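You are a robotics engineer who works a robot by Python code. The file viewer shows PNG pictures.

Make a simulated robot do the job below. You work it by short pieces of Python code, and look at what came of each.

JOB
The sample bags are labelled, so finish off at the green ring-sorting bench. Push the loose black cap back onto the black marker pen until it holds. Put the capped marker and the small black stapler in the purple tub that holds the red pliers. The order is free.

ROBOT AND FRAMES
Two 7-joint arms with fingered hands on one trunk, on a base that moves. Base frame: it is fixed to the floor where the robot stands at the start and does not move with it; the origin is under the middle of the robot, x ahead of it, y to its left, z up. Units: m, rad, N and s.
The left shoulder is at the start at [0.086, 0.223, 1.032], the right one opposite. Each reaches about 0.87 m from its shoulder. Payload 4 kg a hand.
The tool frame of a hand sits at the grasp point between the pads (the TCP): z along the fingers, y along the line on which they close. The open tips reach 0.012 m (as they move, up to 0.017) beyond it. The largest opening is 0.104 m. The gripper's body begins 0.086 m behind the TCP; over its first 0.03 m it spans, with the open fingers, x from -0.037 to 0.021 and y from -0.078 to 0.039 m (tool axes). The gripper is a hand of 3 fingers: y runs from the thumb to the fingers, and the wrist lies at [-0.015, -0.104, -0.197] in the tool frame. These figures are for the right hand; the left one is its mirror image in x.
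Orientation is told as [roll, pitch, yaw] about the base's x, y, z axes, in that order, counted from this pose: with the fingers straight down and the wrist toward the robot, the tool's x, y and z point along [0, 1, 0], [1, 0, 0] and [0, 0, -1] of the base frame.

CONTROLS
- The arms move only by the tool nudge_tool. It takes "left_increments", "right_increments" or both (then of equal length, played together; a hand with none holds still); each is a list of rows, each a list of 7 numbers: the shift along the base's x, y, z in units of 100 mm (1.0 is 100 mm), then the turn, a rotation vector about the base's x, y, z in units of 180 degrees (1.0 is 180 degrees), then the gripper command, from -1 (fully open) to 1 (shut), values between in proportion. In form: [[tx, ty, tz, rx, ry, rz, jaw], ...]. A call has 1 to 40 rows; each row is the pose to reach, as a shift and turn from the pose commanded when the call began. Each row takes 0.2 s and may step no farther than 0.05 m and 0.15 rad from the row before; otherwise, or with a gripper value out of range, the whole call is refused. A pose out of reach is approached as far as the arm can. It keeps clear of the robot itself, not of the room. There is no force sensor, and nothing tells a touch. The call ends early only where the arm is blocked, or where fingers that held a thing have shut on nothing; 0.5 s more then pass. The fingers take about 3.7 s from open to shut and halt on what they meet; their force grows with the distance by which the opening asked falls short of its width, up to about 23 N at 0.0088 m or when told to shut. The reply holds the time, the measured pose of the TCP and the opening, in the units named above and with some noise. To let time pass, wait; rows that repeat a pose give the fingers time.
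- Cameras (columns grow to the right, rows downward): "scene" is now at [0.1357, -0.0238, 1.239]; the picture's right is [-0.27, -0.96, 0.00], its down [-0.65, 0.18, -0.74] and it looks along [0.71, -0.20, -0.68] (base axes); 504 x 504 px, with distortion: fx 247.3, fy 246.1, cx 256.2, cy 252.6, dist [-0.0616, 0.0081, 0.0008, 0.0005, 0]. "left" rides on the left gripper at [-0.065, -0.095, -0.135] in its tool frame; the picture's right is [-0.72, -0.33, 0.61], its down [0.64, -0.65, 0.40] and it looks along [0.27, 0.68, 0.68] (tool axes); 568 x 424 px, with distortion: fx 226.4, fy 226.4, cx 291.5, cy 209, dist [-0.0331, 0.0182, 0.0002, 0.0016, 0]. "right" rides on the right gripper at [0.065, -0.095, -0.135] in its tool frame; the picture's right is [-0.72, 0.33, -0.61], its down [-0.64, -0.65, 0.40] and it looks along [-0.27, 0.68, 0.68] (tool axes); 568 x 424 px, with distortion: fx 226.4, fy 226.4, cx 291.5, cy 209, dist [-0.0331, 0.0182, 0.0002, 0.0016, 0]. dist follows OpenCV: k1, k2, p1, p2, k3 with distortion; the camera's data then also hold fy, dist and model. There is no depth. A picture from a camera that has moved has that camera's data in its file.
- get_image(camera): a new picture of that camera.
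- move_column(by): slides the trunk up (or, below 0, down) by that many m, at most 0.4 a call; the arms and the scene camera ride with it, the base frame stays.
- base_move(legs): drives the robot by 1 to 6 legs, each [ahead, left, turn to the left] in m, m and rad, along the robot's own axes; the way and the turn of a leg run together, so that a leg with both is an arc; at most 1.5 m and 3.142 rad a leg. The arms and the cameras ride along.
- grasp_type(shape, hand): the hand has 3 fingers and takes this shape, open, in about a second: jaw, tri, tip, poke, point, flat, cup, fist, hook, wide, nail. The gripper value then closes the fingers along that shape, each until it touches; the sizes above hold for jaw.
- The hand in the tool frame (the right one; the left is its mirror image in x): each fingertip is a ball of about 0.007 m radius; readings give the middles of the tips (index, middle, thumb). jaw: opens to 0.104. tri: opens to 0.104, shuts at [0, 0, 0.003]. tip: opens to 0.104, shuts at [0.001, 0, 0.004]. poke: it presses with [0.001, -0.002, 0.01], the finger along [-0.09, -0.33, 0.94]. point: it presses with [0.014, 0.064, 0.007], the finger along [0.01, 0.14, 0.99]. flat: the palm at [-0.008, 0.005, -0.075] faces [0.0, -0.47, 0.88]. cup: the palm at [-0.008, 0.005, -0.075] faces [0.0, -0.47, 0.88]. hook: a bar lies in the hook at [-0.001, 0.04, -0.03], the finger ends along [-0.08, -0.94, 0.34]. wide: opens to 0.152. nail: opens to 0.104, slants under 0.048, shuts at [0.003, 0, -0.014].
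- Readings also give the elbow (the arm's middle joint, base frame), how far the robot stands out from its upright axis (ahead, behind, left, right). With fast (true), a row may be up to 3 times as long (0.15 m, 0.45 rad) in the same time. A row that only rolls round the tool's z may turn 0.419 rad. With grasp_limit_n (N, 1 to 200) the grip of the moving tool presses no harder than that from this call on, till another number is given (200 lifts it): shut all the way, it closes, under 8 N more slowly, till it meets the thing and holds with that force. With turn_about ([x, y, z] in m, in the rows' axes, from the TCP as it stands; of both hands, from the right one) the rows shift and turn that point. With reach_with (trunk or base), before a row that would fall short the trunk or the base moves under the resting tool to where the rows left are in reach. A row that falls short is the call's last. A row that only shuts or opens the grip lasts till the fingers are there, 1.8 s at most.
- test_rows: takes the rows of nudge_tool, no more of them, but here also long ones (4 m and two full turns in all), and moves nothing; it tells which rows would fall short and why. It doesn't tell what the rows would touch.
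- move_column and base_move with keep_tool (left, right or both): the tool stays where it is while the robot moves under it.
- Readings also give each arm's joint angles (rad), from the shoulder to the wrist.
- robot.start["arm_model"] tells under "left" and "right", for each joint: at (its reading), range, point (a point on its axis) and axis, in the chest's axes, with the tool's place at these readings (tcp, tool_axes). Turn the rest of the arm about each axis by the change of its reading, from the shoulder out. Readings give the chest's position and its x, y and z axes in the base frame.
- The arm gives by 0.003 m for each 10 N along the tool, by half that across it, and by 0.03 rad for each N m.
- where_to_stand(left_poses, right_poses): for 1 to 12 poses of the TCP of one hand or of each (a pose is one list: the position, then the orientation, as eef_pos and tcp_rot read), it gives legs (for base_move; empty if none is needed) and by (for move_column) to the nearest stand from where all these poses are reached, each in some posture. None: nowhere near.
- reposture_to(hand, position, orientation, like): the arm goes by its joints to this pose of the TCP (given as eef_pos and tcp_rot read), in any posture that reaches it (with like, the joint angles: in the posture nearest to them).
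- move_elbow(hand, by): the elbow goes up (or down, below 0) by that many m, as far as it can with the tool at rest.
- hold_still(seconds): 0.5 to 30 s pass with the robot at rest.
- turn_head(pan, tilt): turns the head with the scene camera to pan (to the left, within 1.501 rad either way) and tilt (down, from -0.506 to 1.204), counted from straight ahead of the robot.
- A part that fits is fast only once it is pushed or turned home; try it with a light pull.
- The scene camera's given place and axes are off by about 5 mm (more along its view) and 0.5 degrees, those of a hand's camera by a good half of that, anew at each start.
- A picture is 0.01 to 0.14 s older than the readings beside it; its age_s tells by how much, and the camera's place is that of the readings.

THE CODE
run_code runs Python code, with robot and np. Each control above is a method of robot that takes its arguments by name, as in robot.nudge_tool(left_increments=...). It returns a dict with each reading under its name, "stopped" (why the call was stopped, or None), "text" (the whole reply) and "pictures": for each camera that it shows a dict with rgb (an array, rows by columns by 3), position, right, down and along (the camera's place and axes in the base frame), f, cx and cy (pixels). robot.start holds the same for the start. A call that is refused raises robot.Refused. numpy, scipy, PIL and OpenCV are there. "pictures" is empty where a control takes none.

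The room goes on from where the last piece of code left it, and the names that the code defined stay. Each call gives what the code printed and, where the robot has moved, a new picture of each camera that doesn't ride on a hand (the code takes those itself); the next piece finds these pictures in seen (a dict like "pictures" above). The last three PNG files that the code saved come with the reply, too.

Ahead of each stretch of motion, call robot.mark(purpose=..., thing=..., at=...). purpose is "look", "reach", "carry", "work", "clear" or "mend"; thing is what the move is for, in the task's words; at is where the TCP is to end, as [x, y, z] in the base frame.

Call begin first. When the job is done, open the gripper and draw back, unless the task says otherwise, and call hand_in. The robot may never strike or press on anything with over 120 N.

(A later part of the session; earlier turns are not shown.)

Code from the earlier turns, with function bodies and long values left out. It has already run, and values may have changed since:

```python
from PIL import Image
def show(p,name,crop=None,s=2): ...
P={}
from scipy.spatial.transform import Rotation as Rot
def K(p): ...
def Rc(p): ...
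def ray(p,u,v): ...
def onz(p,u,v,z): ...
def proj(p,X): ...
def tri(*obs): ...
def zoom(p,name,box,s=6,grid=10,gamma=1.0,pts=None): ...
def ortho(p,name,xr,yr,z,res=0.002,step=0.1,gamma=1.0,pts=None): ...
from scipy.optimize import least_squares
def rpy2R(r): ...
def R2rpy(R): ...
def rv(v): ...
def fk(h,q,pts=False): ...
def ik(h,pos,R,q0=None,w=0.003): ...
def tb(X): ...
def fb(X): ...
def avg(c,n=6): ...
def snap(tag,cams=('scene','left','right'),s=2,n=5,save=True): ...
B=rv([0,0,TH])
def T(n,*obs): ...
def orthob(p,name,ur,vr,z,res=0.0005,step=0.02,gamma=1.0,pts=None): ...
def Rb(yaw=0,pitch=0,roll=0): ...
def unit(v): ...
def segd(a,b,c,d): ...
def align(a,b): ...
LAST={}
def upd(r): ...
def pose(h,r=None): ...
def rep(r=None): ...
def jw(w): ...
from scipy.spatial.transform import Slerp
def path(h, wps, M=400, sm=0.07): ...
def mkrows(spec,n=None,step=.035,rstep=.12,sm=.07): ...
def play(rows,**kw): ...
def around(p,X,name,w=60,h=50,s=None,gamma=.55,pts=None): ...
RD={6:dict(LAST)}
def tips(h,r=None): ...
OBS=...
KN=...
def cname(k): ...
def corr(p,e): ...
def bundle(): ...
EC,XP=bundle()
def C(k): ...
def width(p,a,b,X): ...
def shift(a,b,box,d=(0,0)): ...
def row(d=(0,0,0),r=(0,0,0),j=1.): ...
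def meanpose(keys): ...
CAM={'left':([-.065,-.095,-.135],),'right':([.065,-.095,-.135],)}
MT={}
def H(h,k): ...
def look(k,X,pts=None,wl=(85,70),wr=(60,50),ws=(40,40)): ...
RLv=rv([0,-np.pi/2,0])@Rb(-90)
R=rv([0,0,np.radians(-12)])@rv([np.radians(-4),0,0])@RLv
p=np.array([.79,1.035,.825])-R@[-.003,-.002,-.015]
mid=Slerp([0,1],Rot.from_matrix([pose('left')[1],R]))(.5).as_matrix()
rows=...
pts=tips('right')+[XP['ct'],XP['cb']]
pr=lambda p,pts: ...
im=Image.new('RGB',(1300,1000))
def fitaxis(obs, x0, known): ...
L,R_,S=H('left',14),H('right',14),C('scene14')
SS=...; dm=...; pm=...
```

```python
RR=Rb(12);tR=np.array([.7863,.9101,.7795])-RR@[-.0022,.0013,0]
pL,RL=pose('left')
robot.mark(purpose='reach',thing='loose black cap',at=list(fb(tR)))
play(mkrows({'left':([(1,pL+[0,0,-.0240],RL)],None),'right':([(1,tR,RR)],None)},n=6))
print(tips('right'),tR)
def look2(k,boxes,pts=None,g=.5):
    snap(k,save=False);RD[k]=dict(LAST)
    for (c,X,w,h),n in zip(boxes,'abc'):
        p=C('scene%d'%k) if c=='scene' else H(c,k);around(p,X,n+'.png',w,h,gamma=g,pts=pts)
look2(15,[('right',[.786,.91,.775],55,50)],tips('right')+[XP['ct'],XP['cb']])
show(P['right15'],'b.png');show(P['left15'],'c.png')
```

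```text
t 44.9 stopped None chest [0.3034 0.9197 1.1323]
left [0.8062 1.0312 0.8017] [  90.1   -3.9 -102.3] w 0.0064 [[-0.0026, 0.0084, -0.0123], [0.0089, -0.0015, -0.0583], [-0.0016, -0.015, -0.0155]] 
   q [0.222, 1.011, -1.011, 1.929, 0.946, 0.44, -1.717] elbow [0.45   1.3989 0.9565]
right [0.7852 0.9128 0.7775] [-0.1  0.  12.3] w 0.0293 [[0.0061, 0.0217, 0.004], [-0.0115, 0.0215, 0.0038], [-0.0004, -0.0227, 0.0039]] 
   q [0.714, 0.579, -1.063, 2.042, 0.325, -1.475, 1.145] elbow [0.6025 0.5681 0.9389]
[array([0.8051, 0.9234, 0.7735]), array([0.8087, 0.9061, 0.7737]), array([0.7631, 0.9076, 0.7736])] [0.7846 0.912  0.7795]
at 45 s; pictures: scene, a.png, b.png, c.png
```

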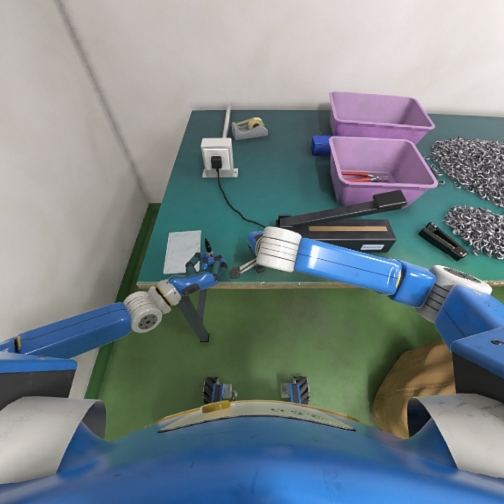

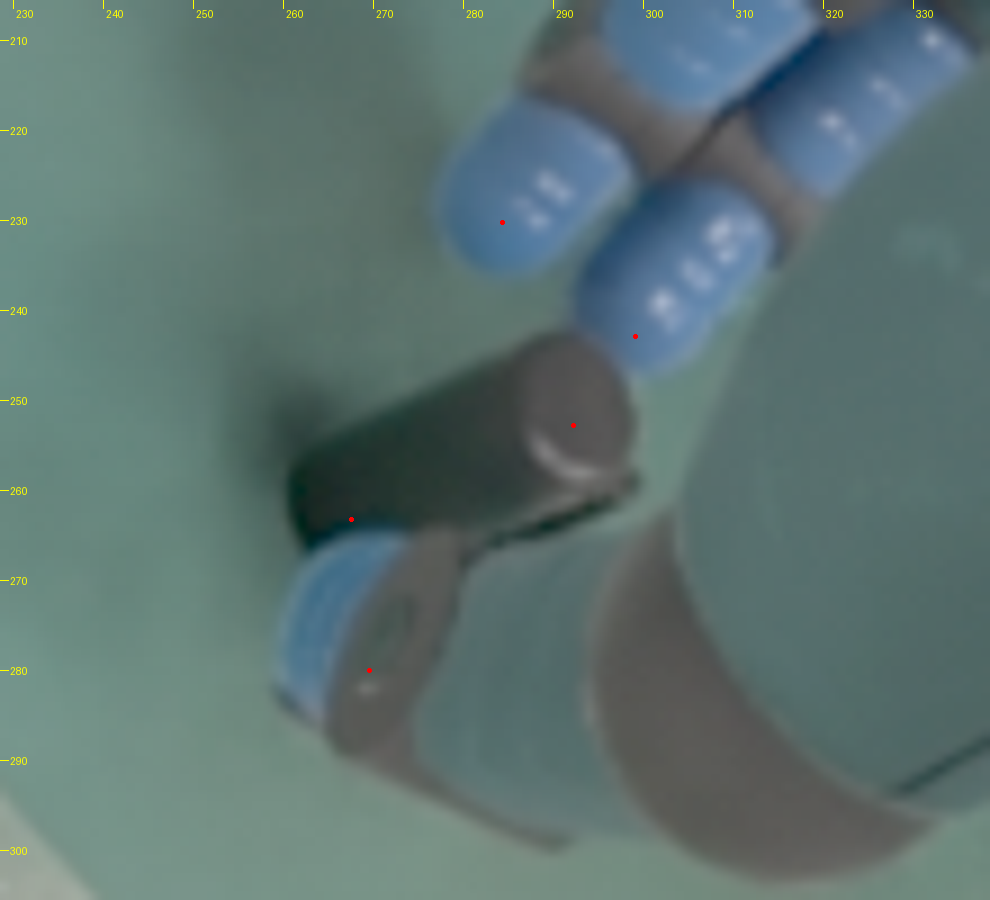

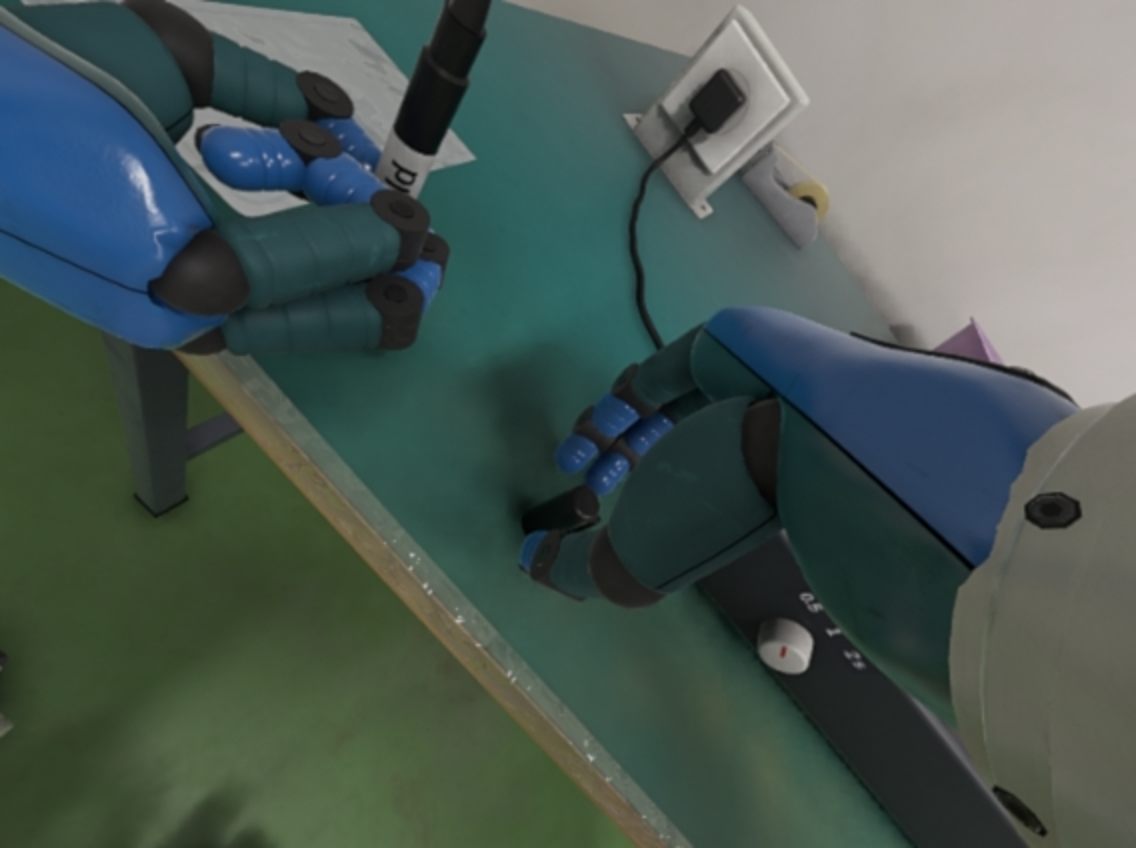

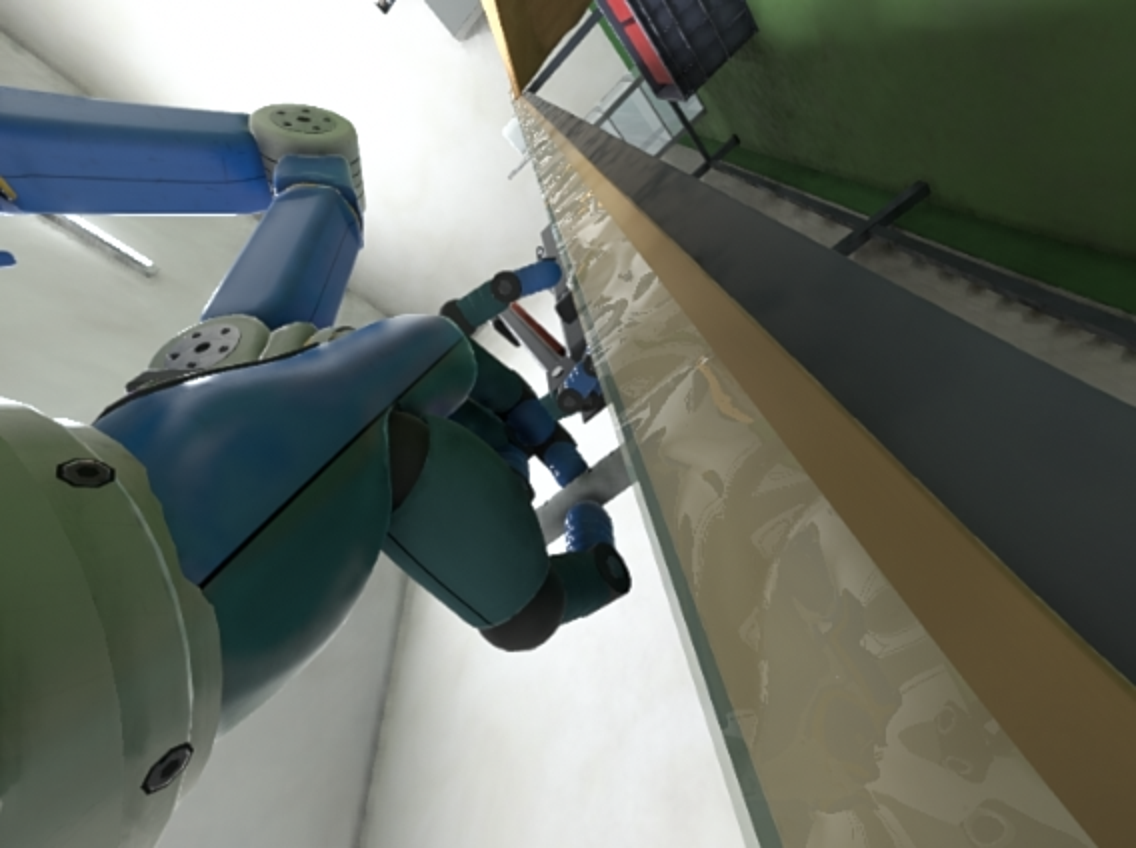

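```python
play({'right_increments':[row(),row(),row()]},grasp_limit_n=7)
print(tips('right'))
look2(16,[('right',[.786,.91,.775],55,50),('left',[.79,.96,.8],70,75)],tips('right'))
```

```text
t 46.9 stopped None chest [0.3032 0.9197 1.1322]
left [0.8059 1.0311 0.8017] [  90.1   -3.9 -102.3] w 0.0064 [[-0.0026, 0.0084, -0.0123], [0.0089, -0.0015, -0.0583], [-0.0016, -0.015, -0.0155]] 
   q [0.222, 1.011, -1.011, 1.929, 0.948, 0.44, -1.717] elbow [0.45   1.3989 0.9565]
right [0.7855 0.9125 0.7789] [-0.1 -0.1 12.3] w 0.0054 [[0.0064, 0.0052, 0.0042], [-0.0111, 0.0092, 0.0041], [0.0011, -0.0125, 0.0034]] 
   q [0.714, 0.579, -1.063, 2.044, 0.325, -1.475, 1.145] elbow [0.6025 0.5681 0.9389]
[array([0.7892, 0.9198, 0.7747]), array([0.7968, 0.9036, 0.7748]), array([0.773 , 0.9109, 0.7755])]
at 47 s; pictures: scene, a.png, b.png
```

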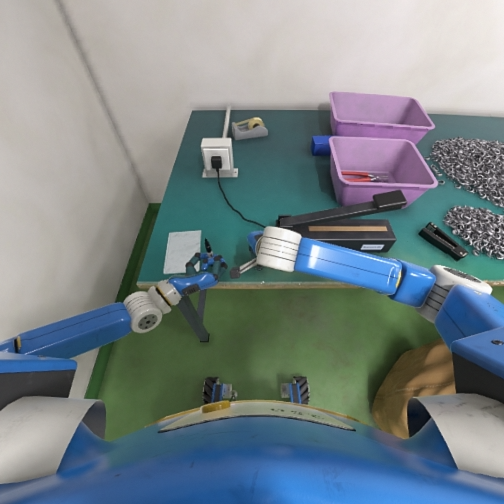

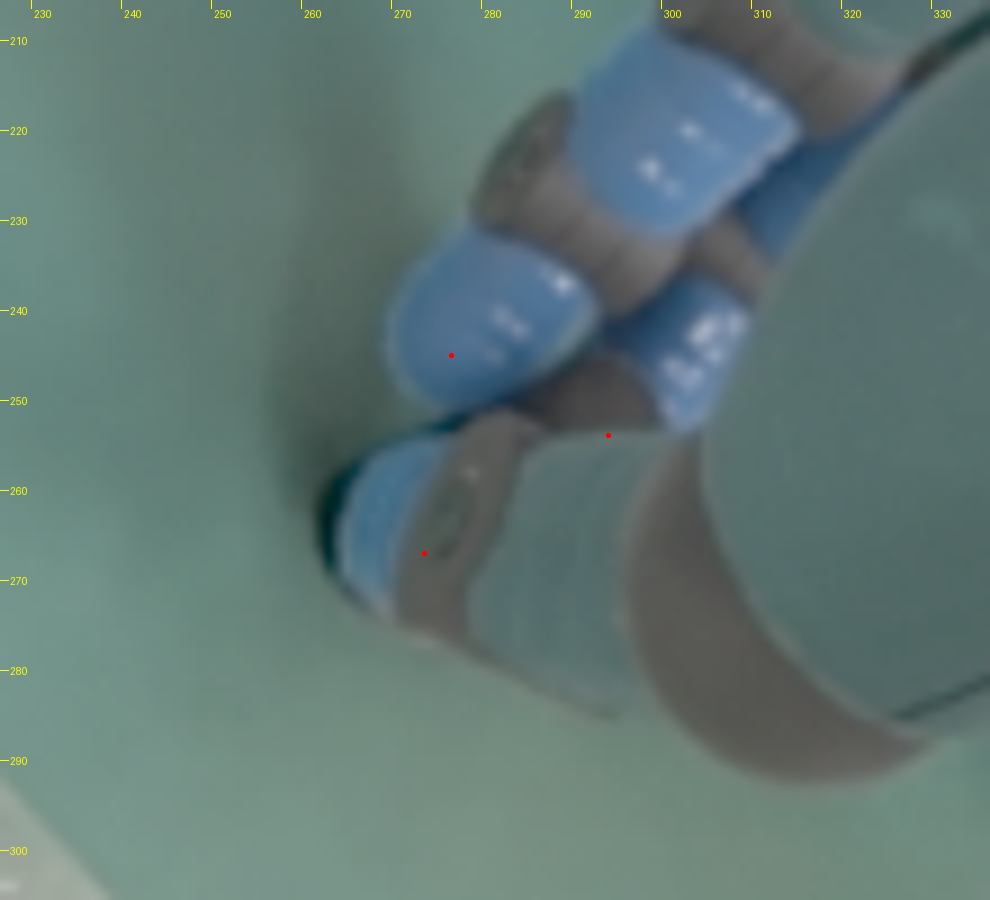

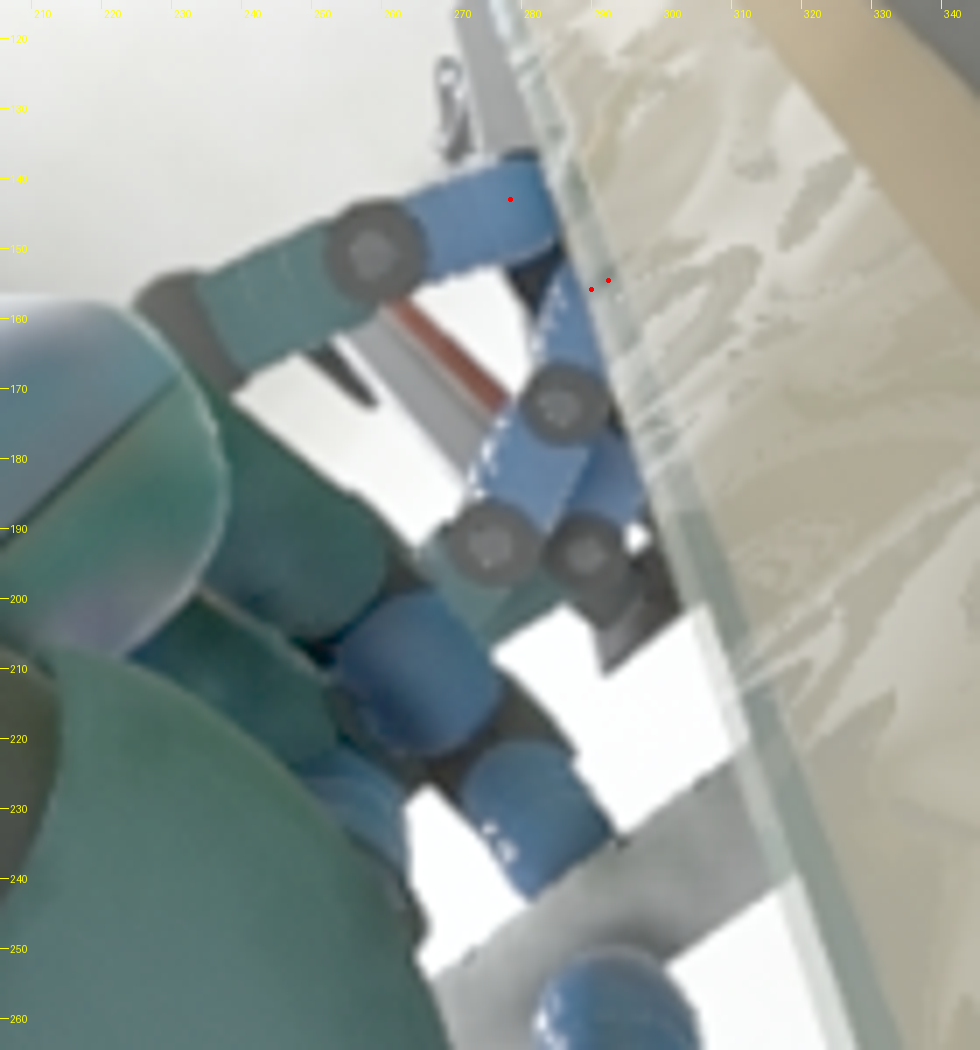

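```python
robot.mark(purpose='carry',thing='loose black cap',at=list(fb([.793,1.035,.92])))
play({'right_increments':[row((0,0,z)) for z in (.001,.003,.005,.008)]})
print(tips('right'))
look2(17,[('right',[.786,.91,.783],55,50),('left',[.79,.96,.8],70,75)],tips('right'))
print(shift(P['right16'],P['right17'],(284,240,304,256)),shift(P['right16'],P['right17'],(272,226,298,250)),shift(P['right16'],P['right17'],(266,254,296,276)))
```

```text
t 48.1 stopped None chest [0.3032 0.9198 1.1322]
left [0.806  1.0312 0.802 ] [  90.1   -3.9 -102.3] w 0.0064 [[-0.0026, 0.0084, -0.0123], [0.0089, -0.0015, -0.0583], [-0.0025, -0.0142, -0.0152]] 
   q [0.222, 1.011, -1.011, 1.93, 0.948, 0.438, -1.717] elbow [0.45   1.3989 0.9565]
right [0.7853 0.9128 0.7865] [ 0.1 -0.1 12.3] w 0.0061 [[0.0059, 0.0049, 0.0031], [-0.0111, 0.0092, 0.0041], [0.0011, -0.0125, 0.0034]] 
   q [0.721, 0.581, -1.052, 2.058, 0.335, -1.492, 1.143] elbow [0.604  0.5672 0.9405]
[array([0.7888, 0.9196, 0.7834]), array([0.7967, 0.9039, 0.7824]), array([0.7729, 0.9113, 0.7831])]
(array([-0.4535, -0.4525]), 0.972) (array([-0.058, -0.628]), 0.926) (array([-0.0904,  0.1678]), 0.96)
at 48 s; pictures: scene, a.png, b.png
```

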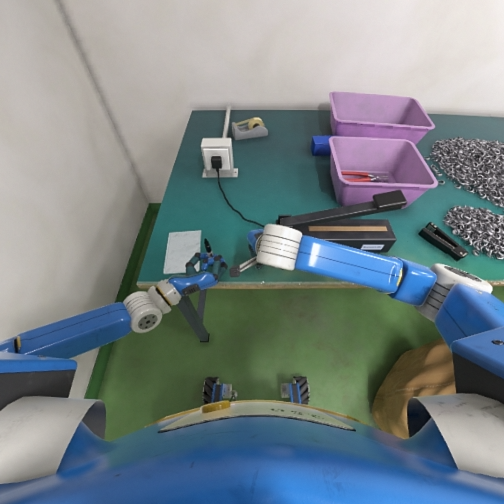

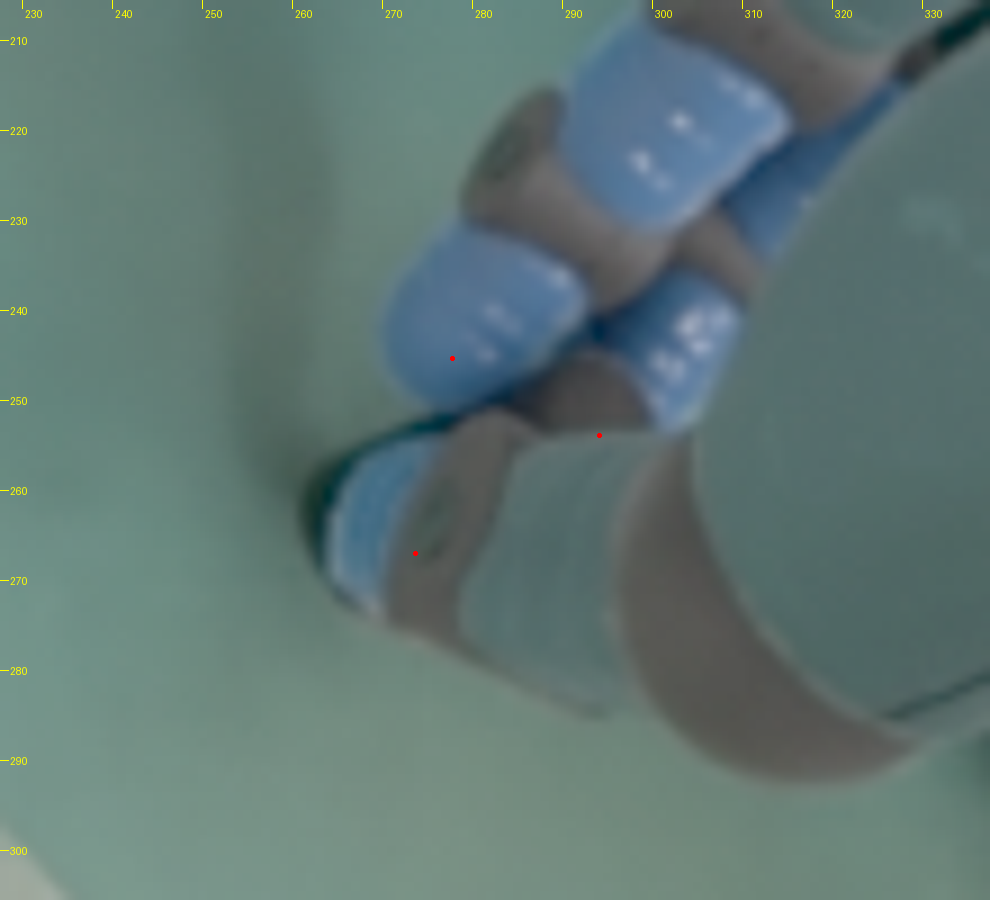

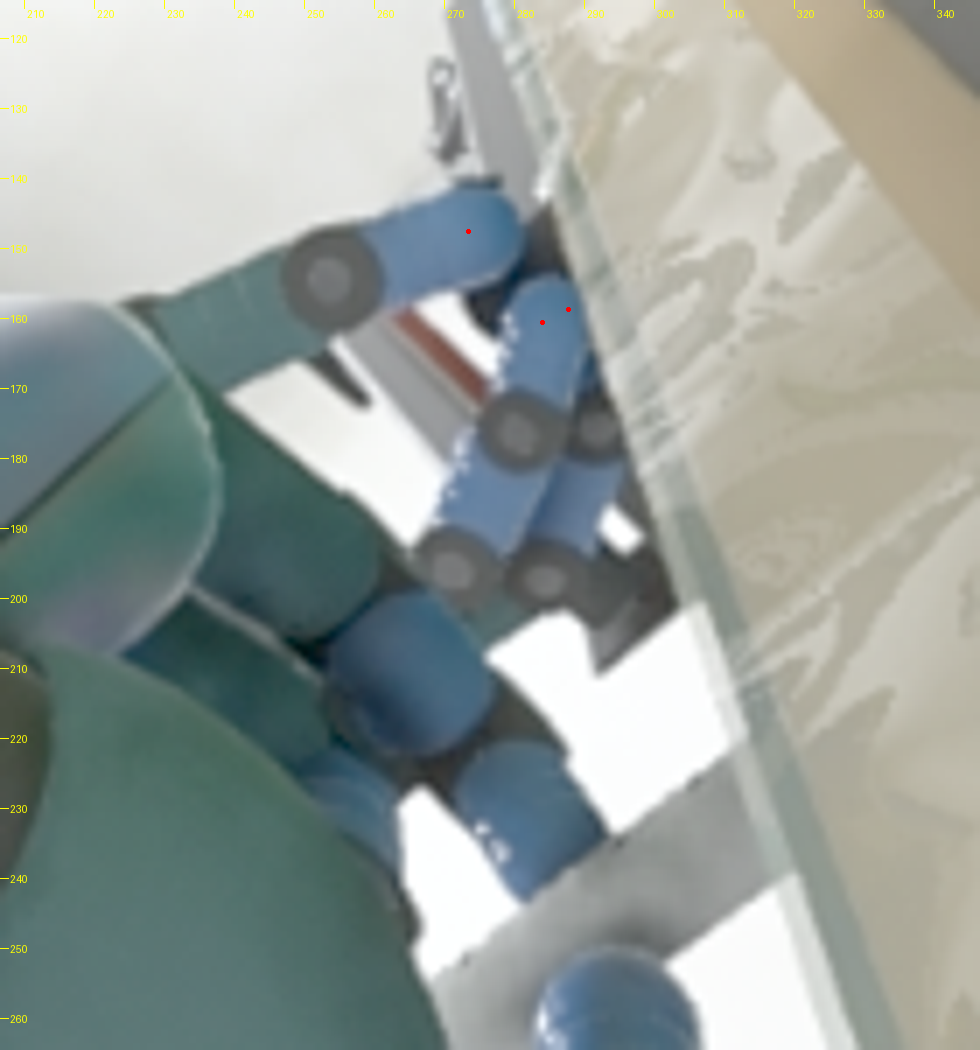

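```python
play({'right_increments':[row((0,0,z)) for z in (.007,.018,.028,.034)]})
print(tips('right'))
look2(18,[('right',[.786,.91,.812],35,30),('left',[.786,.91,.805],35,35)],tips('right'),g=.45)
print(shift(P['right17'],P['right18'],(284,240,304,256)))
```

```text
t 49.4 stopped None chest [0.3032 0.9198 1.1326]
left [0.8059 1.0313 0.8019] [  90.1   -3.9 -102.3] w 0.0064 [[-0.0026, 0.0084, -0.0123], [0.0089, -0.0015, -0.0583], [-0.0025, -0.0142, -0.0152]] 
   q [0.222, 1.011, -1.011, 1.929, 0.948, 0.44, -1.717] elbow [0.45   1.3989 0.9565]
right [0.785  0.9129 0.8196] [-0.1 -0.1 12.3] w 0.0053 [[0.0065, 0.005, 0.0035], [-0.0111, 0.0092, 0.0041], [0.0011, -0.0125, 0.0034]] 
   q [0.77, 0.588, -1.011, 2.107, 0.401, -1.566, 1.143] elbow [0.6183 0.5704 0.9518]
[array([0.7885, 0.9203, 0.8161]), array([0.7963, 0.904 , 0.8155]), array([0.7725, 0.9113, 0.8162])]
(array([0.2172, 0.1303]), 0.971)
at 49 s; pictures: scene, a.png, b.png
```

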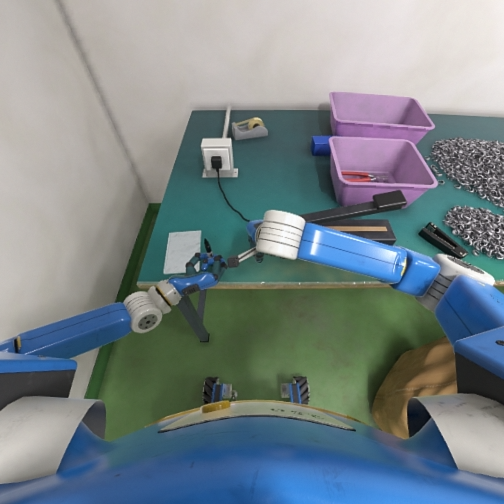

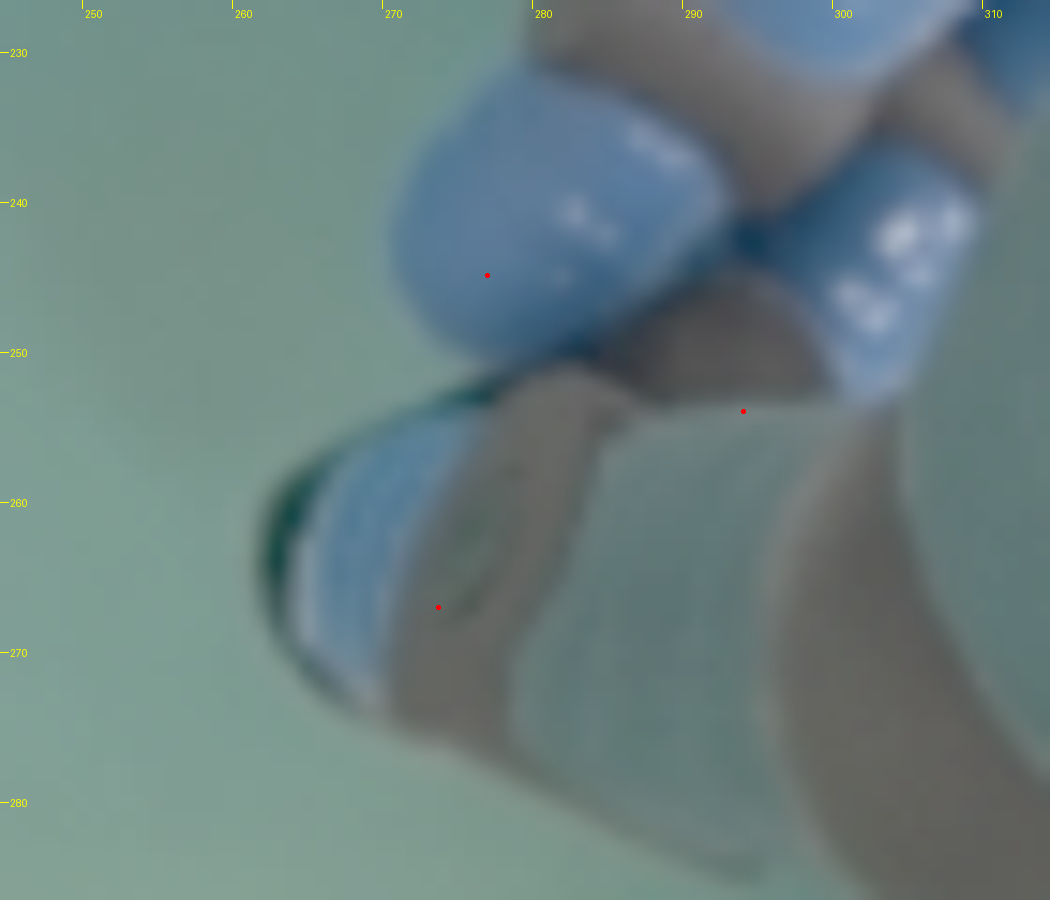

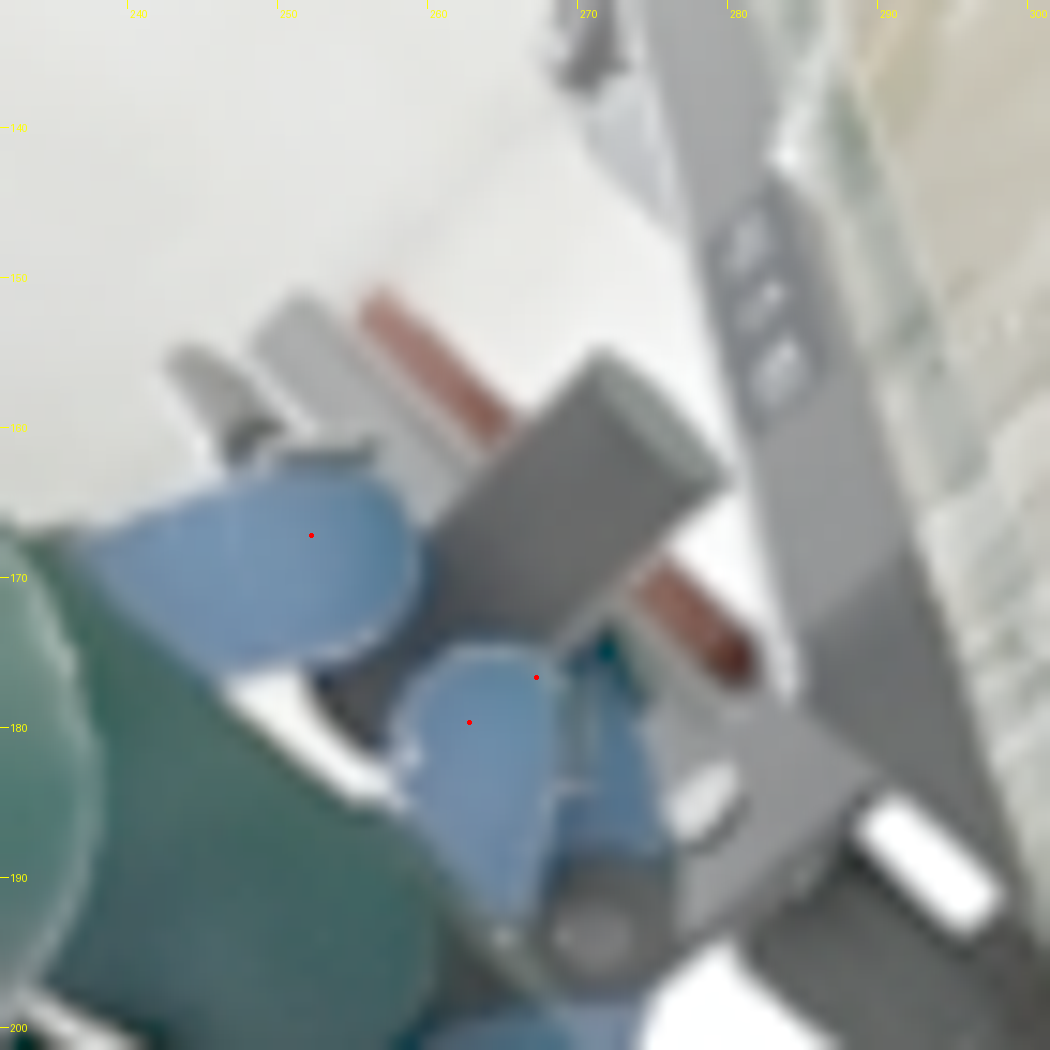

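```python
OBS+=[('ct','left14',296,142.3),('ct','right14',267.6,260.5),('cb','left14',320.8,120.5),('cb','right14',247.4,269.7),('ct','right15',291.6,250.9),('cb','right15',267.3,261.7),('bag','right14',224.8,95.2),('end','left7',348.5,218.8)]
t14=tips('right',RD[14]);t18=tips('right',RD[18])
KN+=[(t14[0],'left14',295.8,171.5),(t14[2],'left14',268.5,142),(t14[0],'right14',284.9,228.3),(t14[1],'right14',299.5,240),(t18[0],'right18',278.5,242.8),(t18[0],'left18',263.3,180.2),(t18[2],'left18',253.2,168.4)]
def base_cam(k):
    # mean of the given camera pose and the one that follows from the TCP reading
    c=cname(k);n=int(k[len(c):]);q=dict(P[k])
    if c!='scene' and n in RD:
        p,R=pose(c,RD[n]);q['position']=(q['position']+fb(p+R@NOM[c][0]))/2
        q['right'],q['down'],q['along']=Rot.from_matrix([Rc(P[k]),B@R@NOM[c][1]]).mean().as_matrix().T
    return q
NOM={}
for h in ('left','right'):
    a=[];b=[]
    for k in RD:
        p,R=pose(h,RD[k]);c=P[h+str(k)];a.append(R.T@(tb(c['position'])-p));b.append(R.T@B.T@Rc(c))
    NOM[h]=(np.array(CAM[h][0]),Rot.from_matrix(b).mean().as_matrix());print(h,np.mean(a,0),np.std(a,0))
P0=dict(P)
for k in {o[1] for o in OBS+KN}: P[k]=base_cam(k)
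EC,XP=bundle();P.update(P0)
def H(h,k): return corr(base_cam(h+str(k)),EC[h])
def circ(c,d,r,n=24):
    a=unit(np.cross(d,[1,0,.01]));b=np.cross(d,a);return [c+r*(a*np.cos(t)+b*np.sin(t)) for t in np.linspace(0,2*np.pi,n,endpoint=False)]
L,R_=H('left',18),H('right',18)
pc,dc,_=fitaxis([(L,275.8,158.8,'b',.4),(L,255.6,178.8,'t',.7),(R_,293.6,253.2,'t',.5),(R_,268.6,264.4,'b',.5)],[.785,.908,.79],{'b':0,'t':.0348})
p,R=pose('right');print('in tool',R.T@(pc-p),R.T@dc)
pts=circ(pc,dc,.0069)+circ(pc+.0348*dc,dc,.0066)
around(R_,[.786,.91,.812],'a.png',35,30,pts=pts,gamma=.45);around(L,[.786,.91,.805],'b.png',35,35,pts=pts,gamma=.45)
zoom(P['right18'],'c.png',(165,10,255,140),s=8,gamma=.45)
```

```text
left [-0.0648 -0.0955 -0.1351] [0.0005 0.0006 0.0008]
right [ 0.0654 -0.095  -0.134 ] [0.0009 0.0011 0.0004]
rms 0.6544210104539607 2.3599476579794754
bag [0.9251 1.0862 0.7518] [0.001  0.0008 0.0009]
cb [0.7856 0.9101 0.7505] [0.0003 0.0004 0.0004]
ct [0.7856 0.91   0.785 ] [0.0003 0.0004 0.0004]
end [0.8272 0.9693 0.7569] [0.0004 0.0004 0.0006]
tip [0.9538 0.9686 0.7569] [0.0008 0.0007 0.0007]
{'scene': array([ 0.0019,  0.0023, -0.004 , -0.0028,  0.0037,  0.0041]), 'left': array([-0.0001, -0.0003, -0.0013, -0.0001,  0.0028, -0.0005]), 'right': array([ 0.0009,  0.0006, -0.0025, -0.0051,  0.0016,  0.0008])}
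p [0.7849 0.9073 0.7911] lean deg [0.86 0.17] sd [0.0004 0.0004 0.0004] [0.97 0.98] {'b': 0, 't': 0.0348} res [-0.  -0.6 -0.5 -0.9  0.2 -0.5  0.1 -0.4]
in tool [-0.0054 -0.0012  0.0285] [-0.0013  0.0164 -0.9999]
at 49 s; pictures: a.png, b.png, c.png
```

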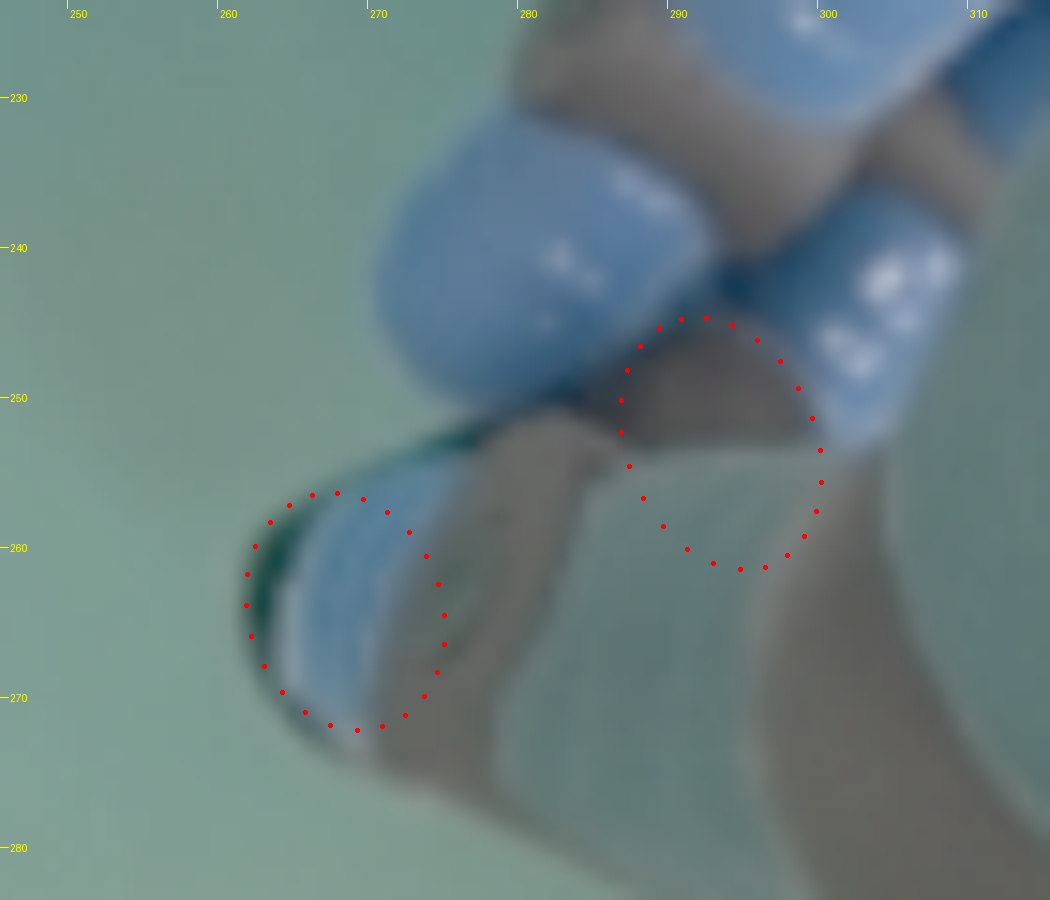

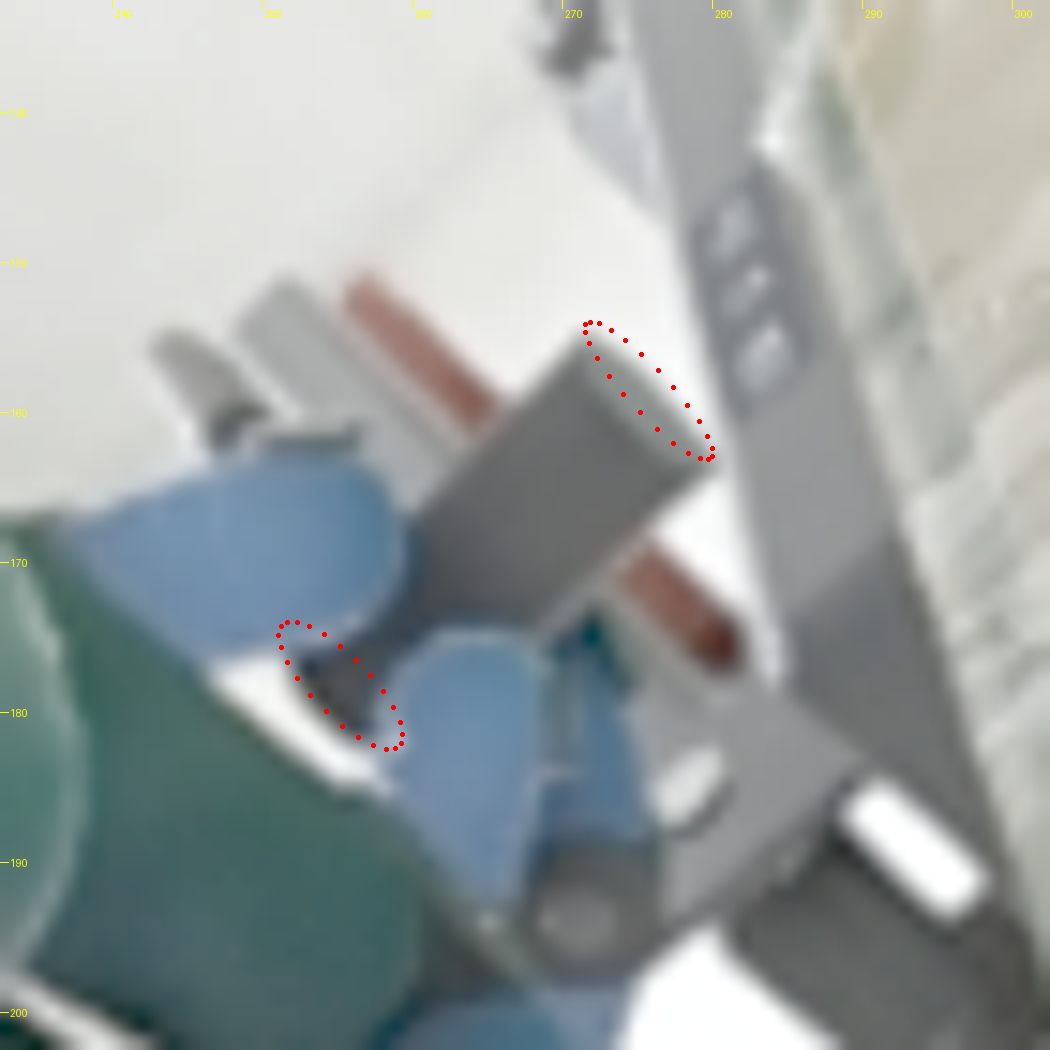

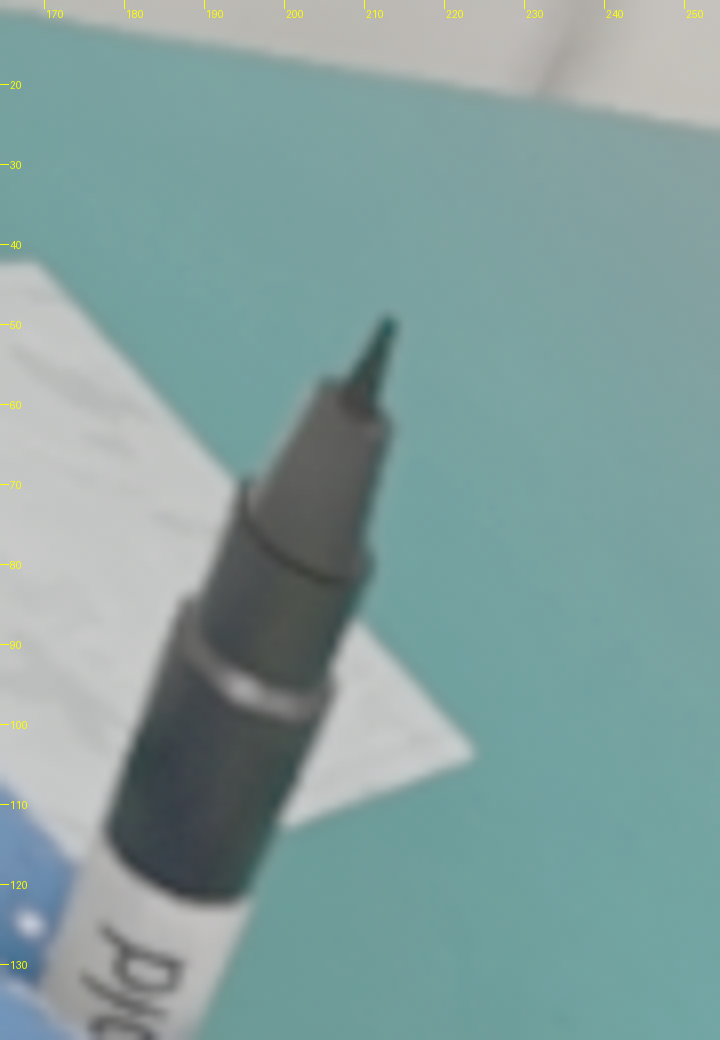

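```python
CAPT=np.array([-.0052,-.0012,.0284])
R18=H('right',18)
for z in (.879,.8805,.882): print(tb(onz(R18,213.2,49,z)))
RR=rv([0,np.radians(-.6),0])@Rb(20);tR=np.array([.7925,1.0355,.894])-RR@CAPT
robot.mark(purpose='carry',thing='loose black cap',at=list(fb(tR)))
play(mkrows({'right':([(.48,[.788,.94,.93],Rb(16)),(.88,[.791,1.03,.935],RR),(1,tR,RR)],None)},n=13))
look2(19,[('right',[.7925,1.035,.88],45,35),('scene',[.7925,1.035,.885],25,28)],None,g=.45)
show(P['left19'],'c.png')
print(shift(P['right18'],P['right19'],(284,240,304,256)))
```

```text
[0.793  1.0378 0.879 ]
[0.7907 1.0362 0.8805]
[0.7884 1.0346 0.882 ]
t 52.3 stopped None chest [0.305  0.9209 1.1323]
left [0.8059 1.0314 0.8017] [  90.1   -4.2 -102.2] w 0.0063 [[-0.0026, 0.0084, -0.0123], [0.0089, -0.0015, -0.0583], [-0.0023, -0.0139, -0.0152]] 
   q [0.22, 1.011, -1.009, 1.932, 0.949, 0.436, -1.719] elbow [0.4469 1.3971 0.9513]
right [0.792  1.0443 0.9225] [-0.2 -0.8 19.7] w 0.0063 [[0.0065, 0.005, 0.0035], [-0.0111, 0.0092, 0.0041], [-0.0002, -0.0122, 0.0023]] 
   q [1.096, 0.269, -0.962, 1.888, 0.552, -1.71, 1.107] elbow [0.6818 0.692  1.0082]
(array([0.0219, 0.1971]), 0.94)
at 52 s; pictures: scene, a.png, b.png, c.png
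```

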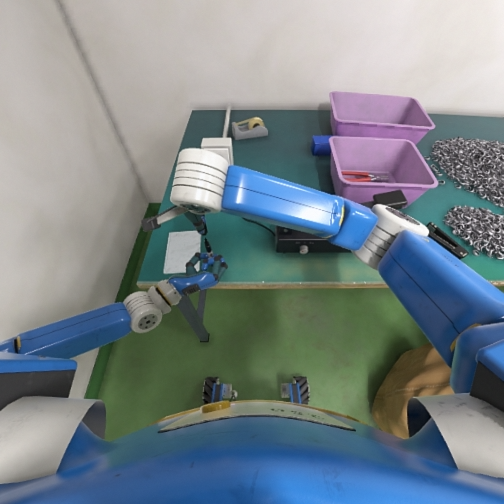

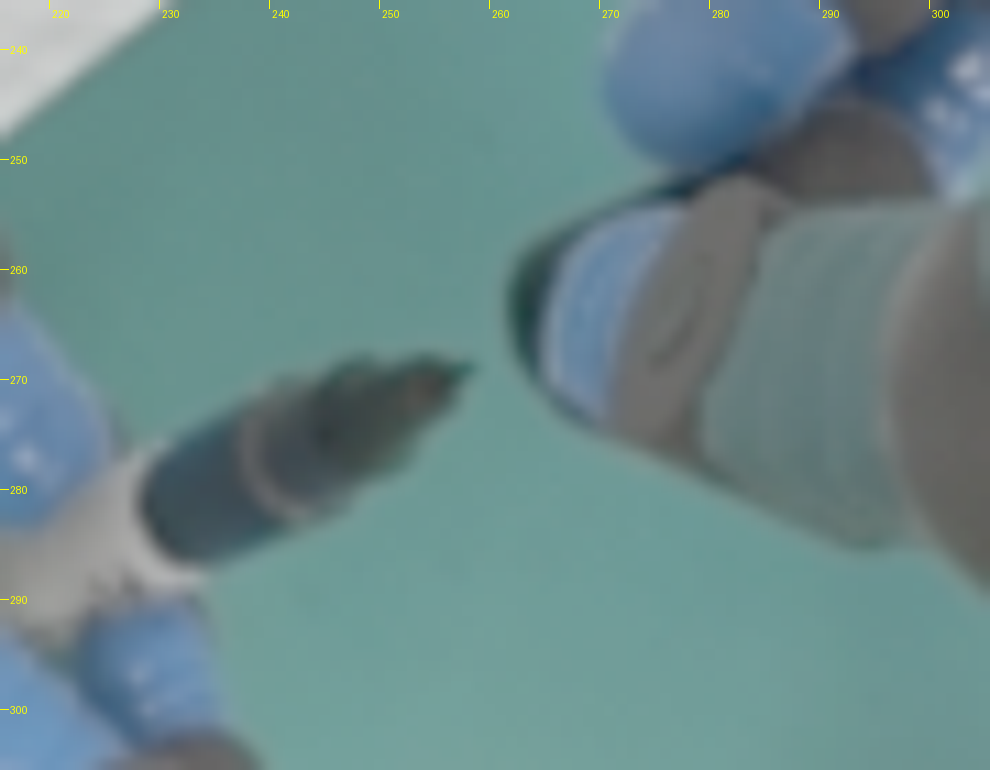

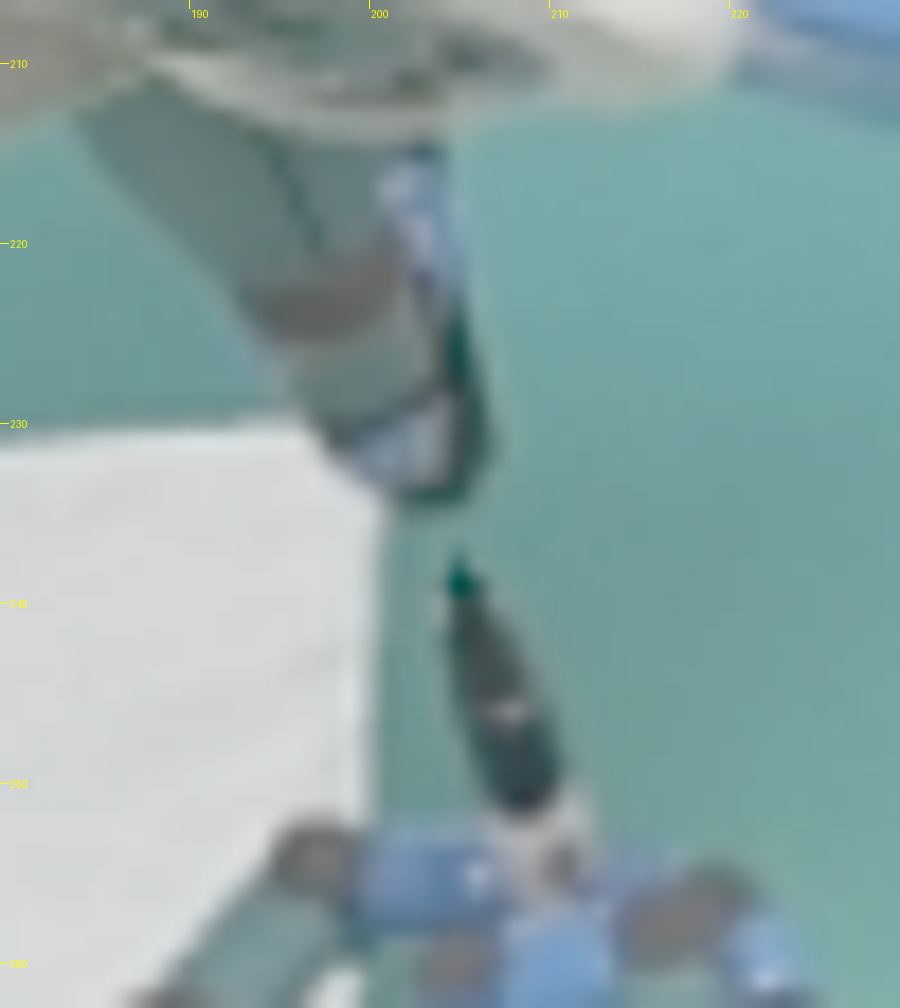

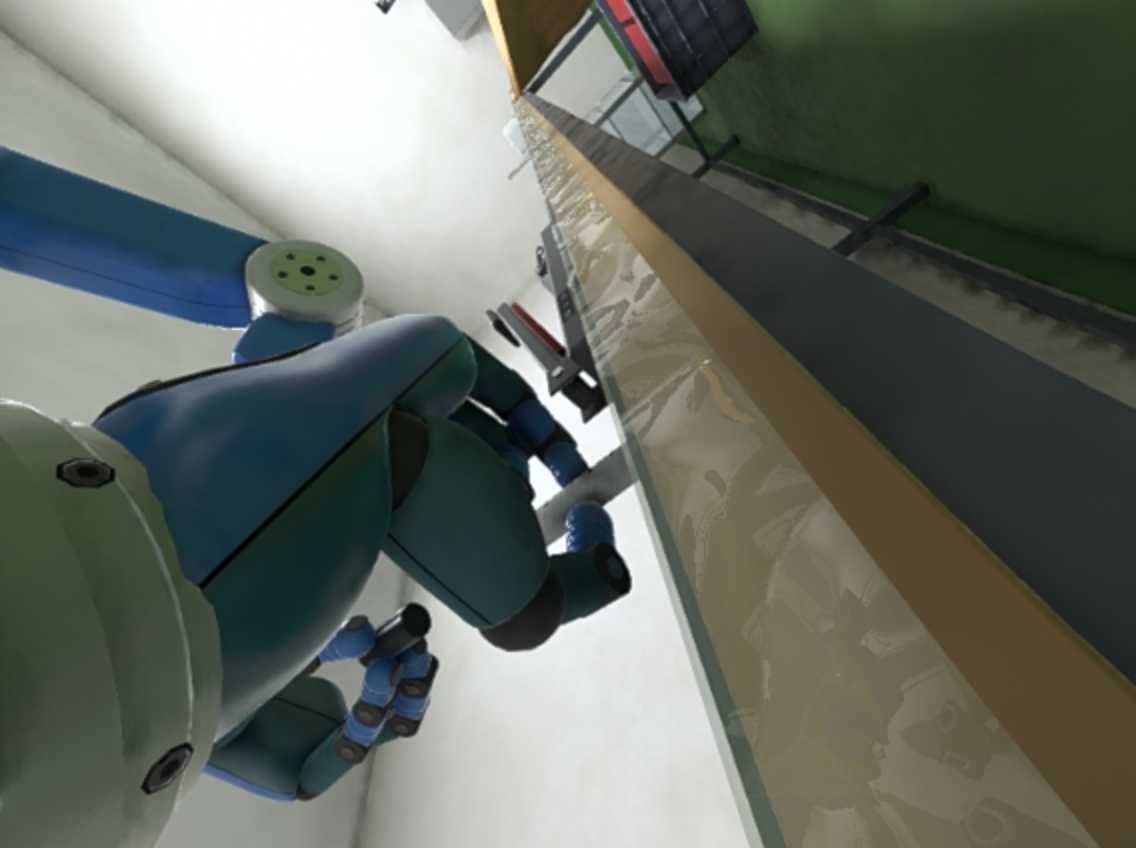

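```python
R19,S19,L19=H('right',19),C('scene19'),H('left',19)
pm,dm,SS=fitaxis([(R18,213.2,49,'tip',1),(R18,202.8,74.9,'neck',1),(R18,196.7,89.9,'sh',1),(R18,186.9,116.5,'w1',1),
 (R19,258.9,268.6,'tip',.7),(R19,248.7,273.3,'neck',.7),(R19,242.7,276.3,'sh',.7),(R19,233.3,280.6,'w1',.7),
 (S19,204.8,237,'tip',.7),(S19,208.6,250.5,'w1',.7),(L19,270.5,262.3,'a',1),(L19,314,230.8,'b',1)],[.79,1.035,.85],{'sh':0})
print('tip',pm+dm*SS['tip'],'neck',pm+dm*SS['neck'],'end',pm-dm*.0985)
p,R=pose('right');cb=p+R@CAPT;print('cap bottom by readings',cb)
# cap bottom carried by the camera pose
cc=Rc(R18).T@(fb(pc)-R18['position']);cb2=tb(R19['position']+Rc(R19)@cc);print('by camera',cb2)
pts=circ(cb2,-R[:,2],.0069)+circ(cb2-R[:,2]*.0348,-R[:,2],.0066)+[pm+dm*s for s in np.arange(0,.08,.004)]
around(L19,cb2,'a.png',35,35,pts=pts,gamma=.45);around(S19,[.7925,1.035,.885],'b.png',25,28,pts=pts,gamma=.45);around(R19,[.7925,1.035,.88],'c.png',45,35,pts=pts,gamma=.45)
```

```text
p [0.7931 1.0375 0.8481] lean deg [-0.39  1.4 ] sd [0.0004 0.0003 0.0008] [0.64 0.56] {'sh': 0, 'a': np.float64(-0.0286), 'b': np.float64(-0.0708), 'neck': np.float64(0.0123), 'tip': np.float64(0.0306), 'w1': np.float64(-0.0244)} res [-0.8 -0.  -0.8  0.4 -0.8  0.7 -1.1 -0.2  0.4  0.1  1.4 -0.1  1.7 -0.3  0.4  0.7 -0.8 -0.3 -0.3 -0.5  0.4  0.5 -0.  -0. ]
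tip [0.7929 1.0382 0.8786] neck [0.793  1.0378 0.8604] end [0.7938 1.0351 0.7496]
cap bottom by readings [0.7931 1.0391 0.8941]
by camera [0.793  1.0384 0.8946]
at 52 s; pictures: a.png, b.png, c.png
```

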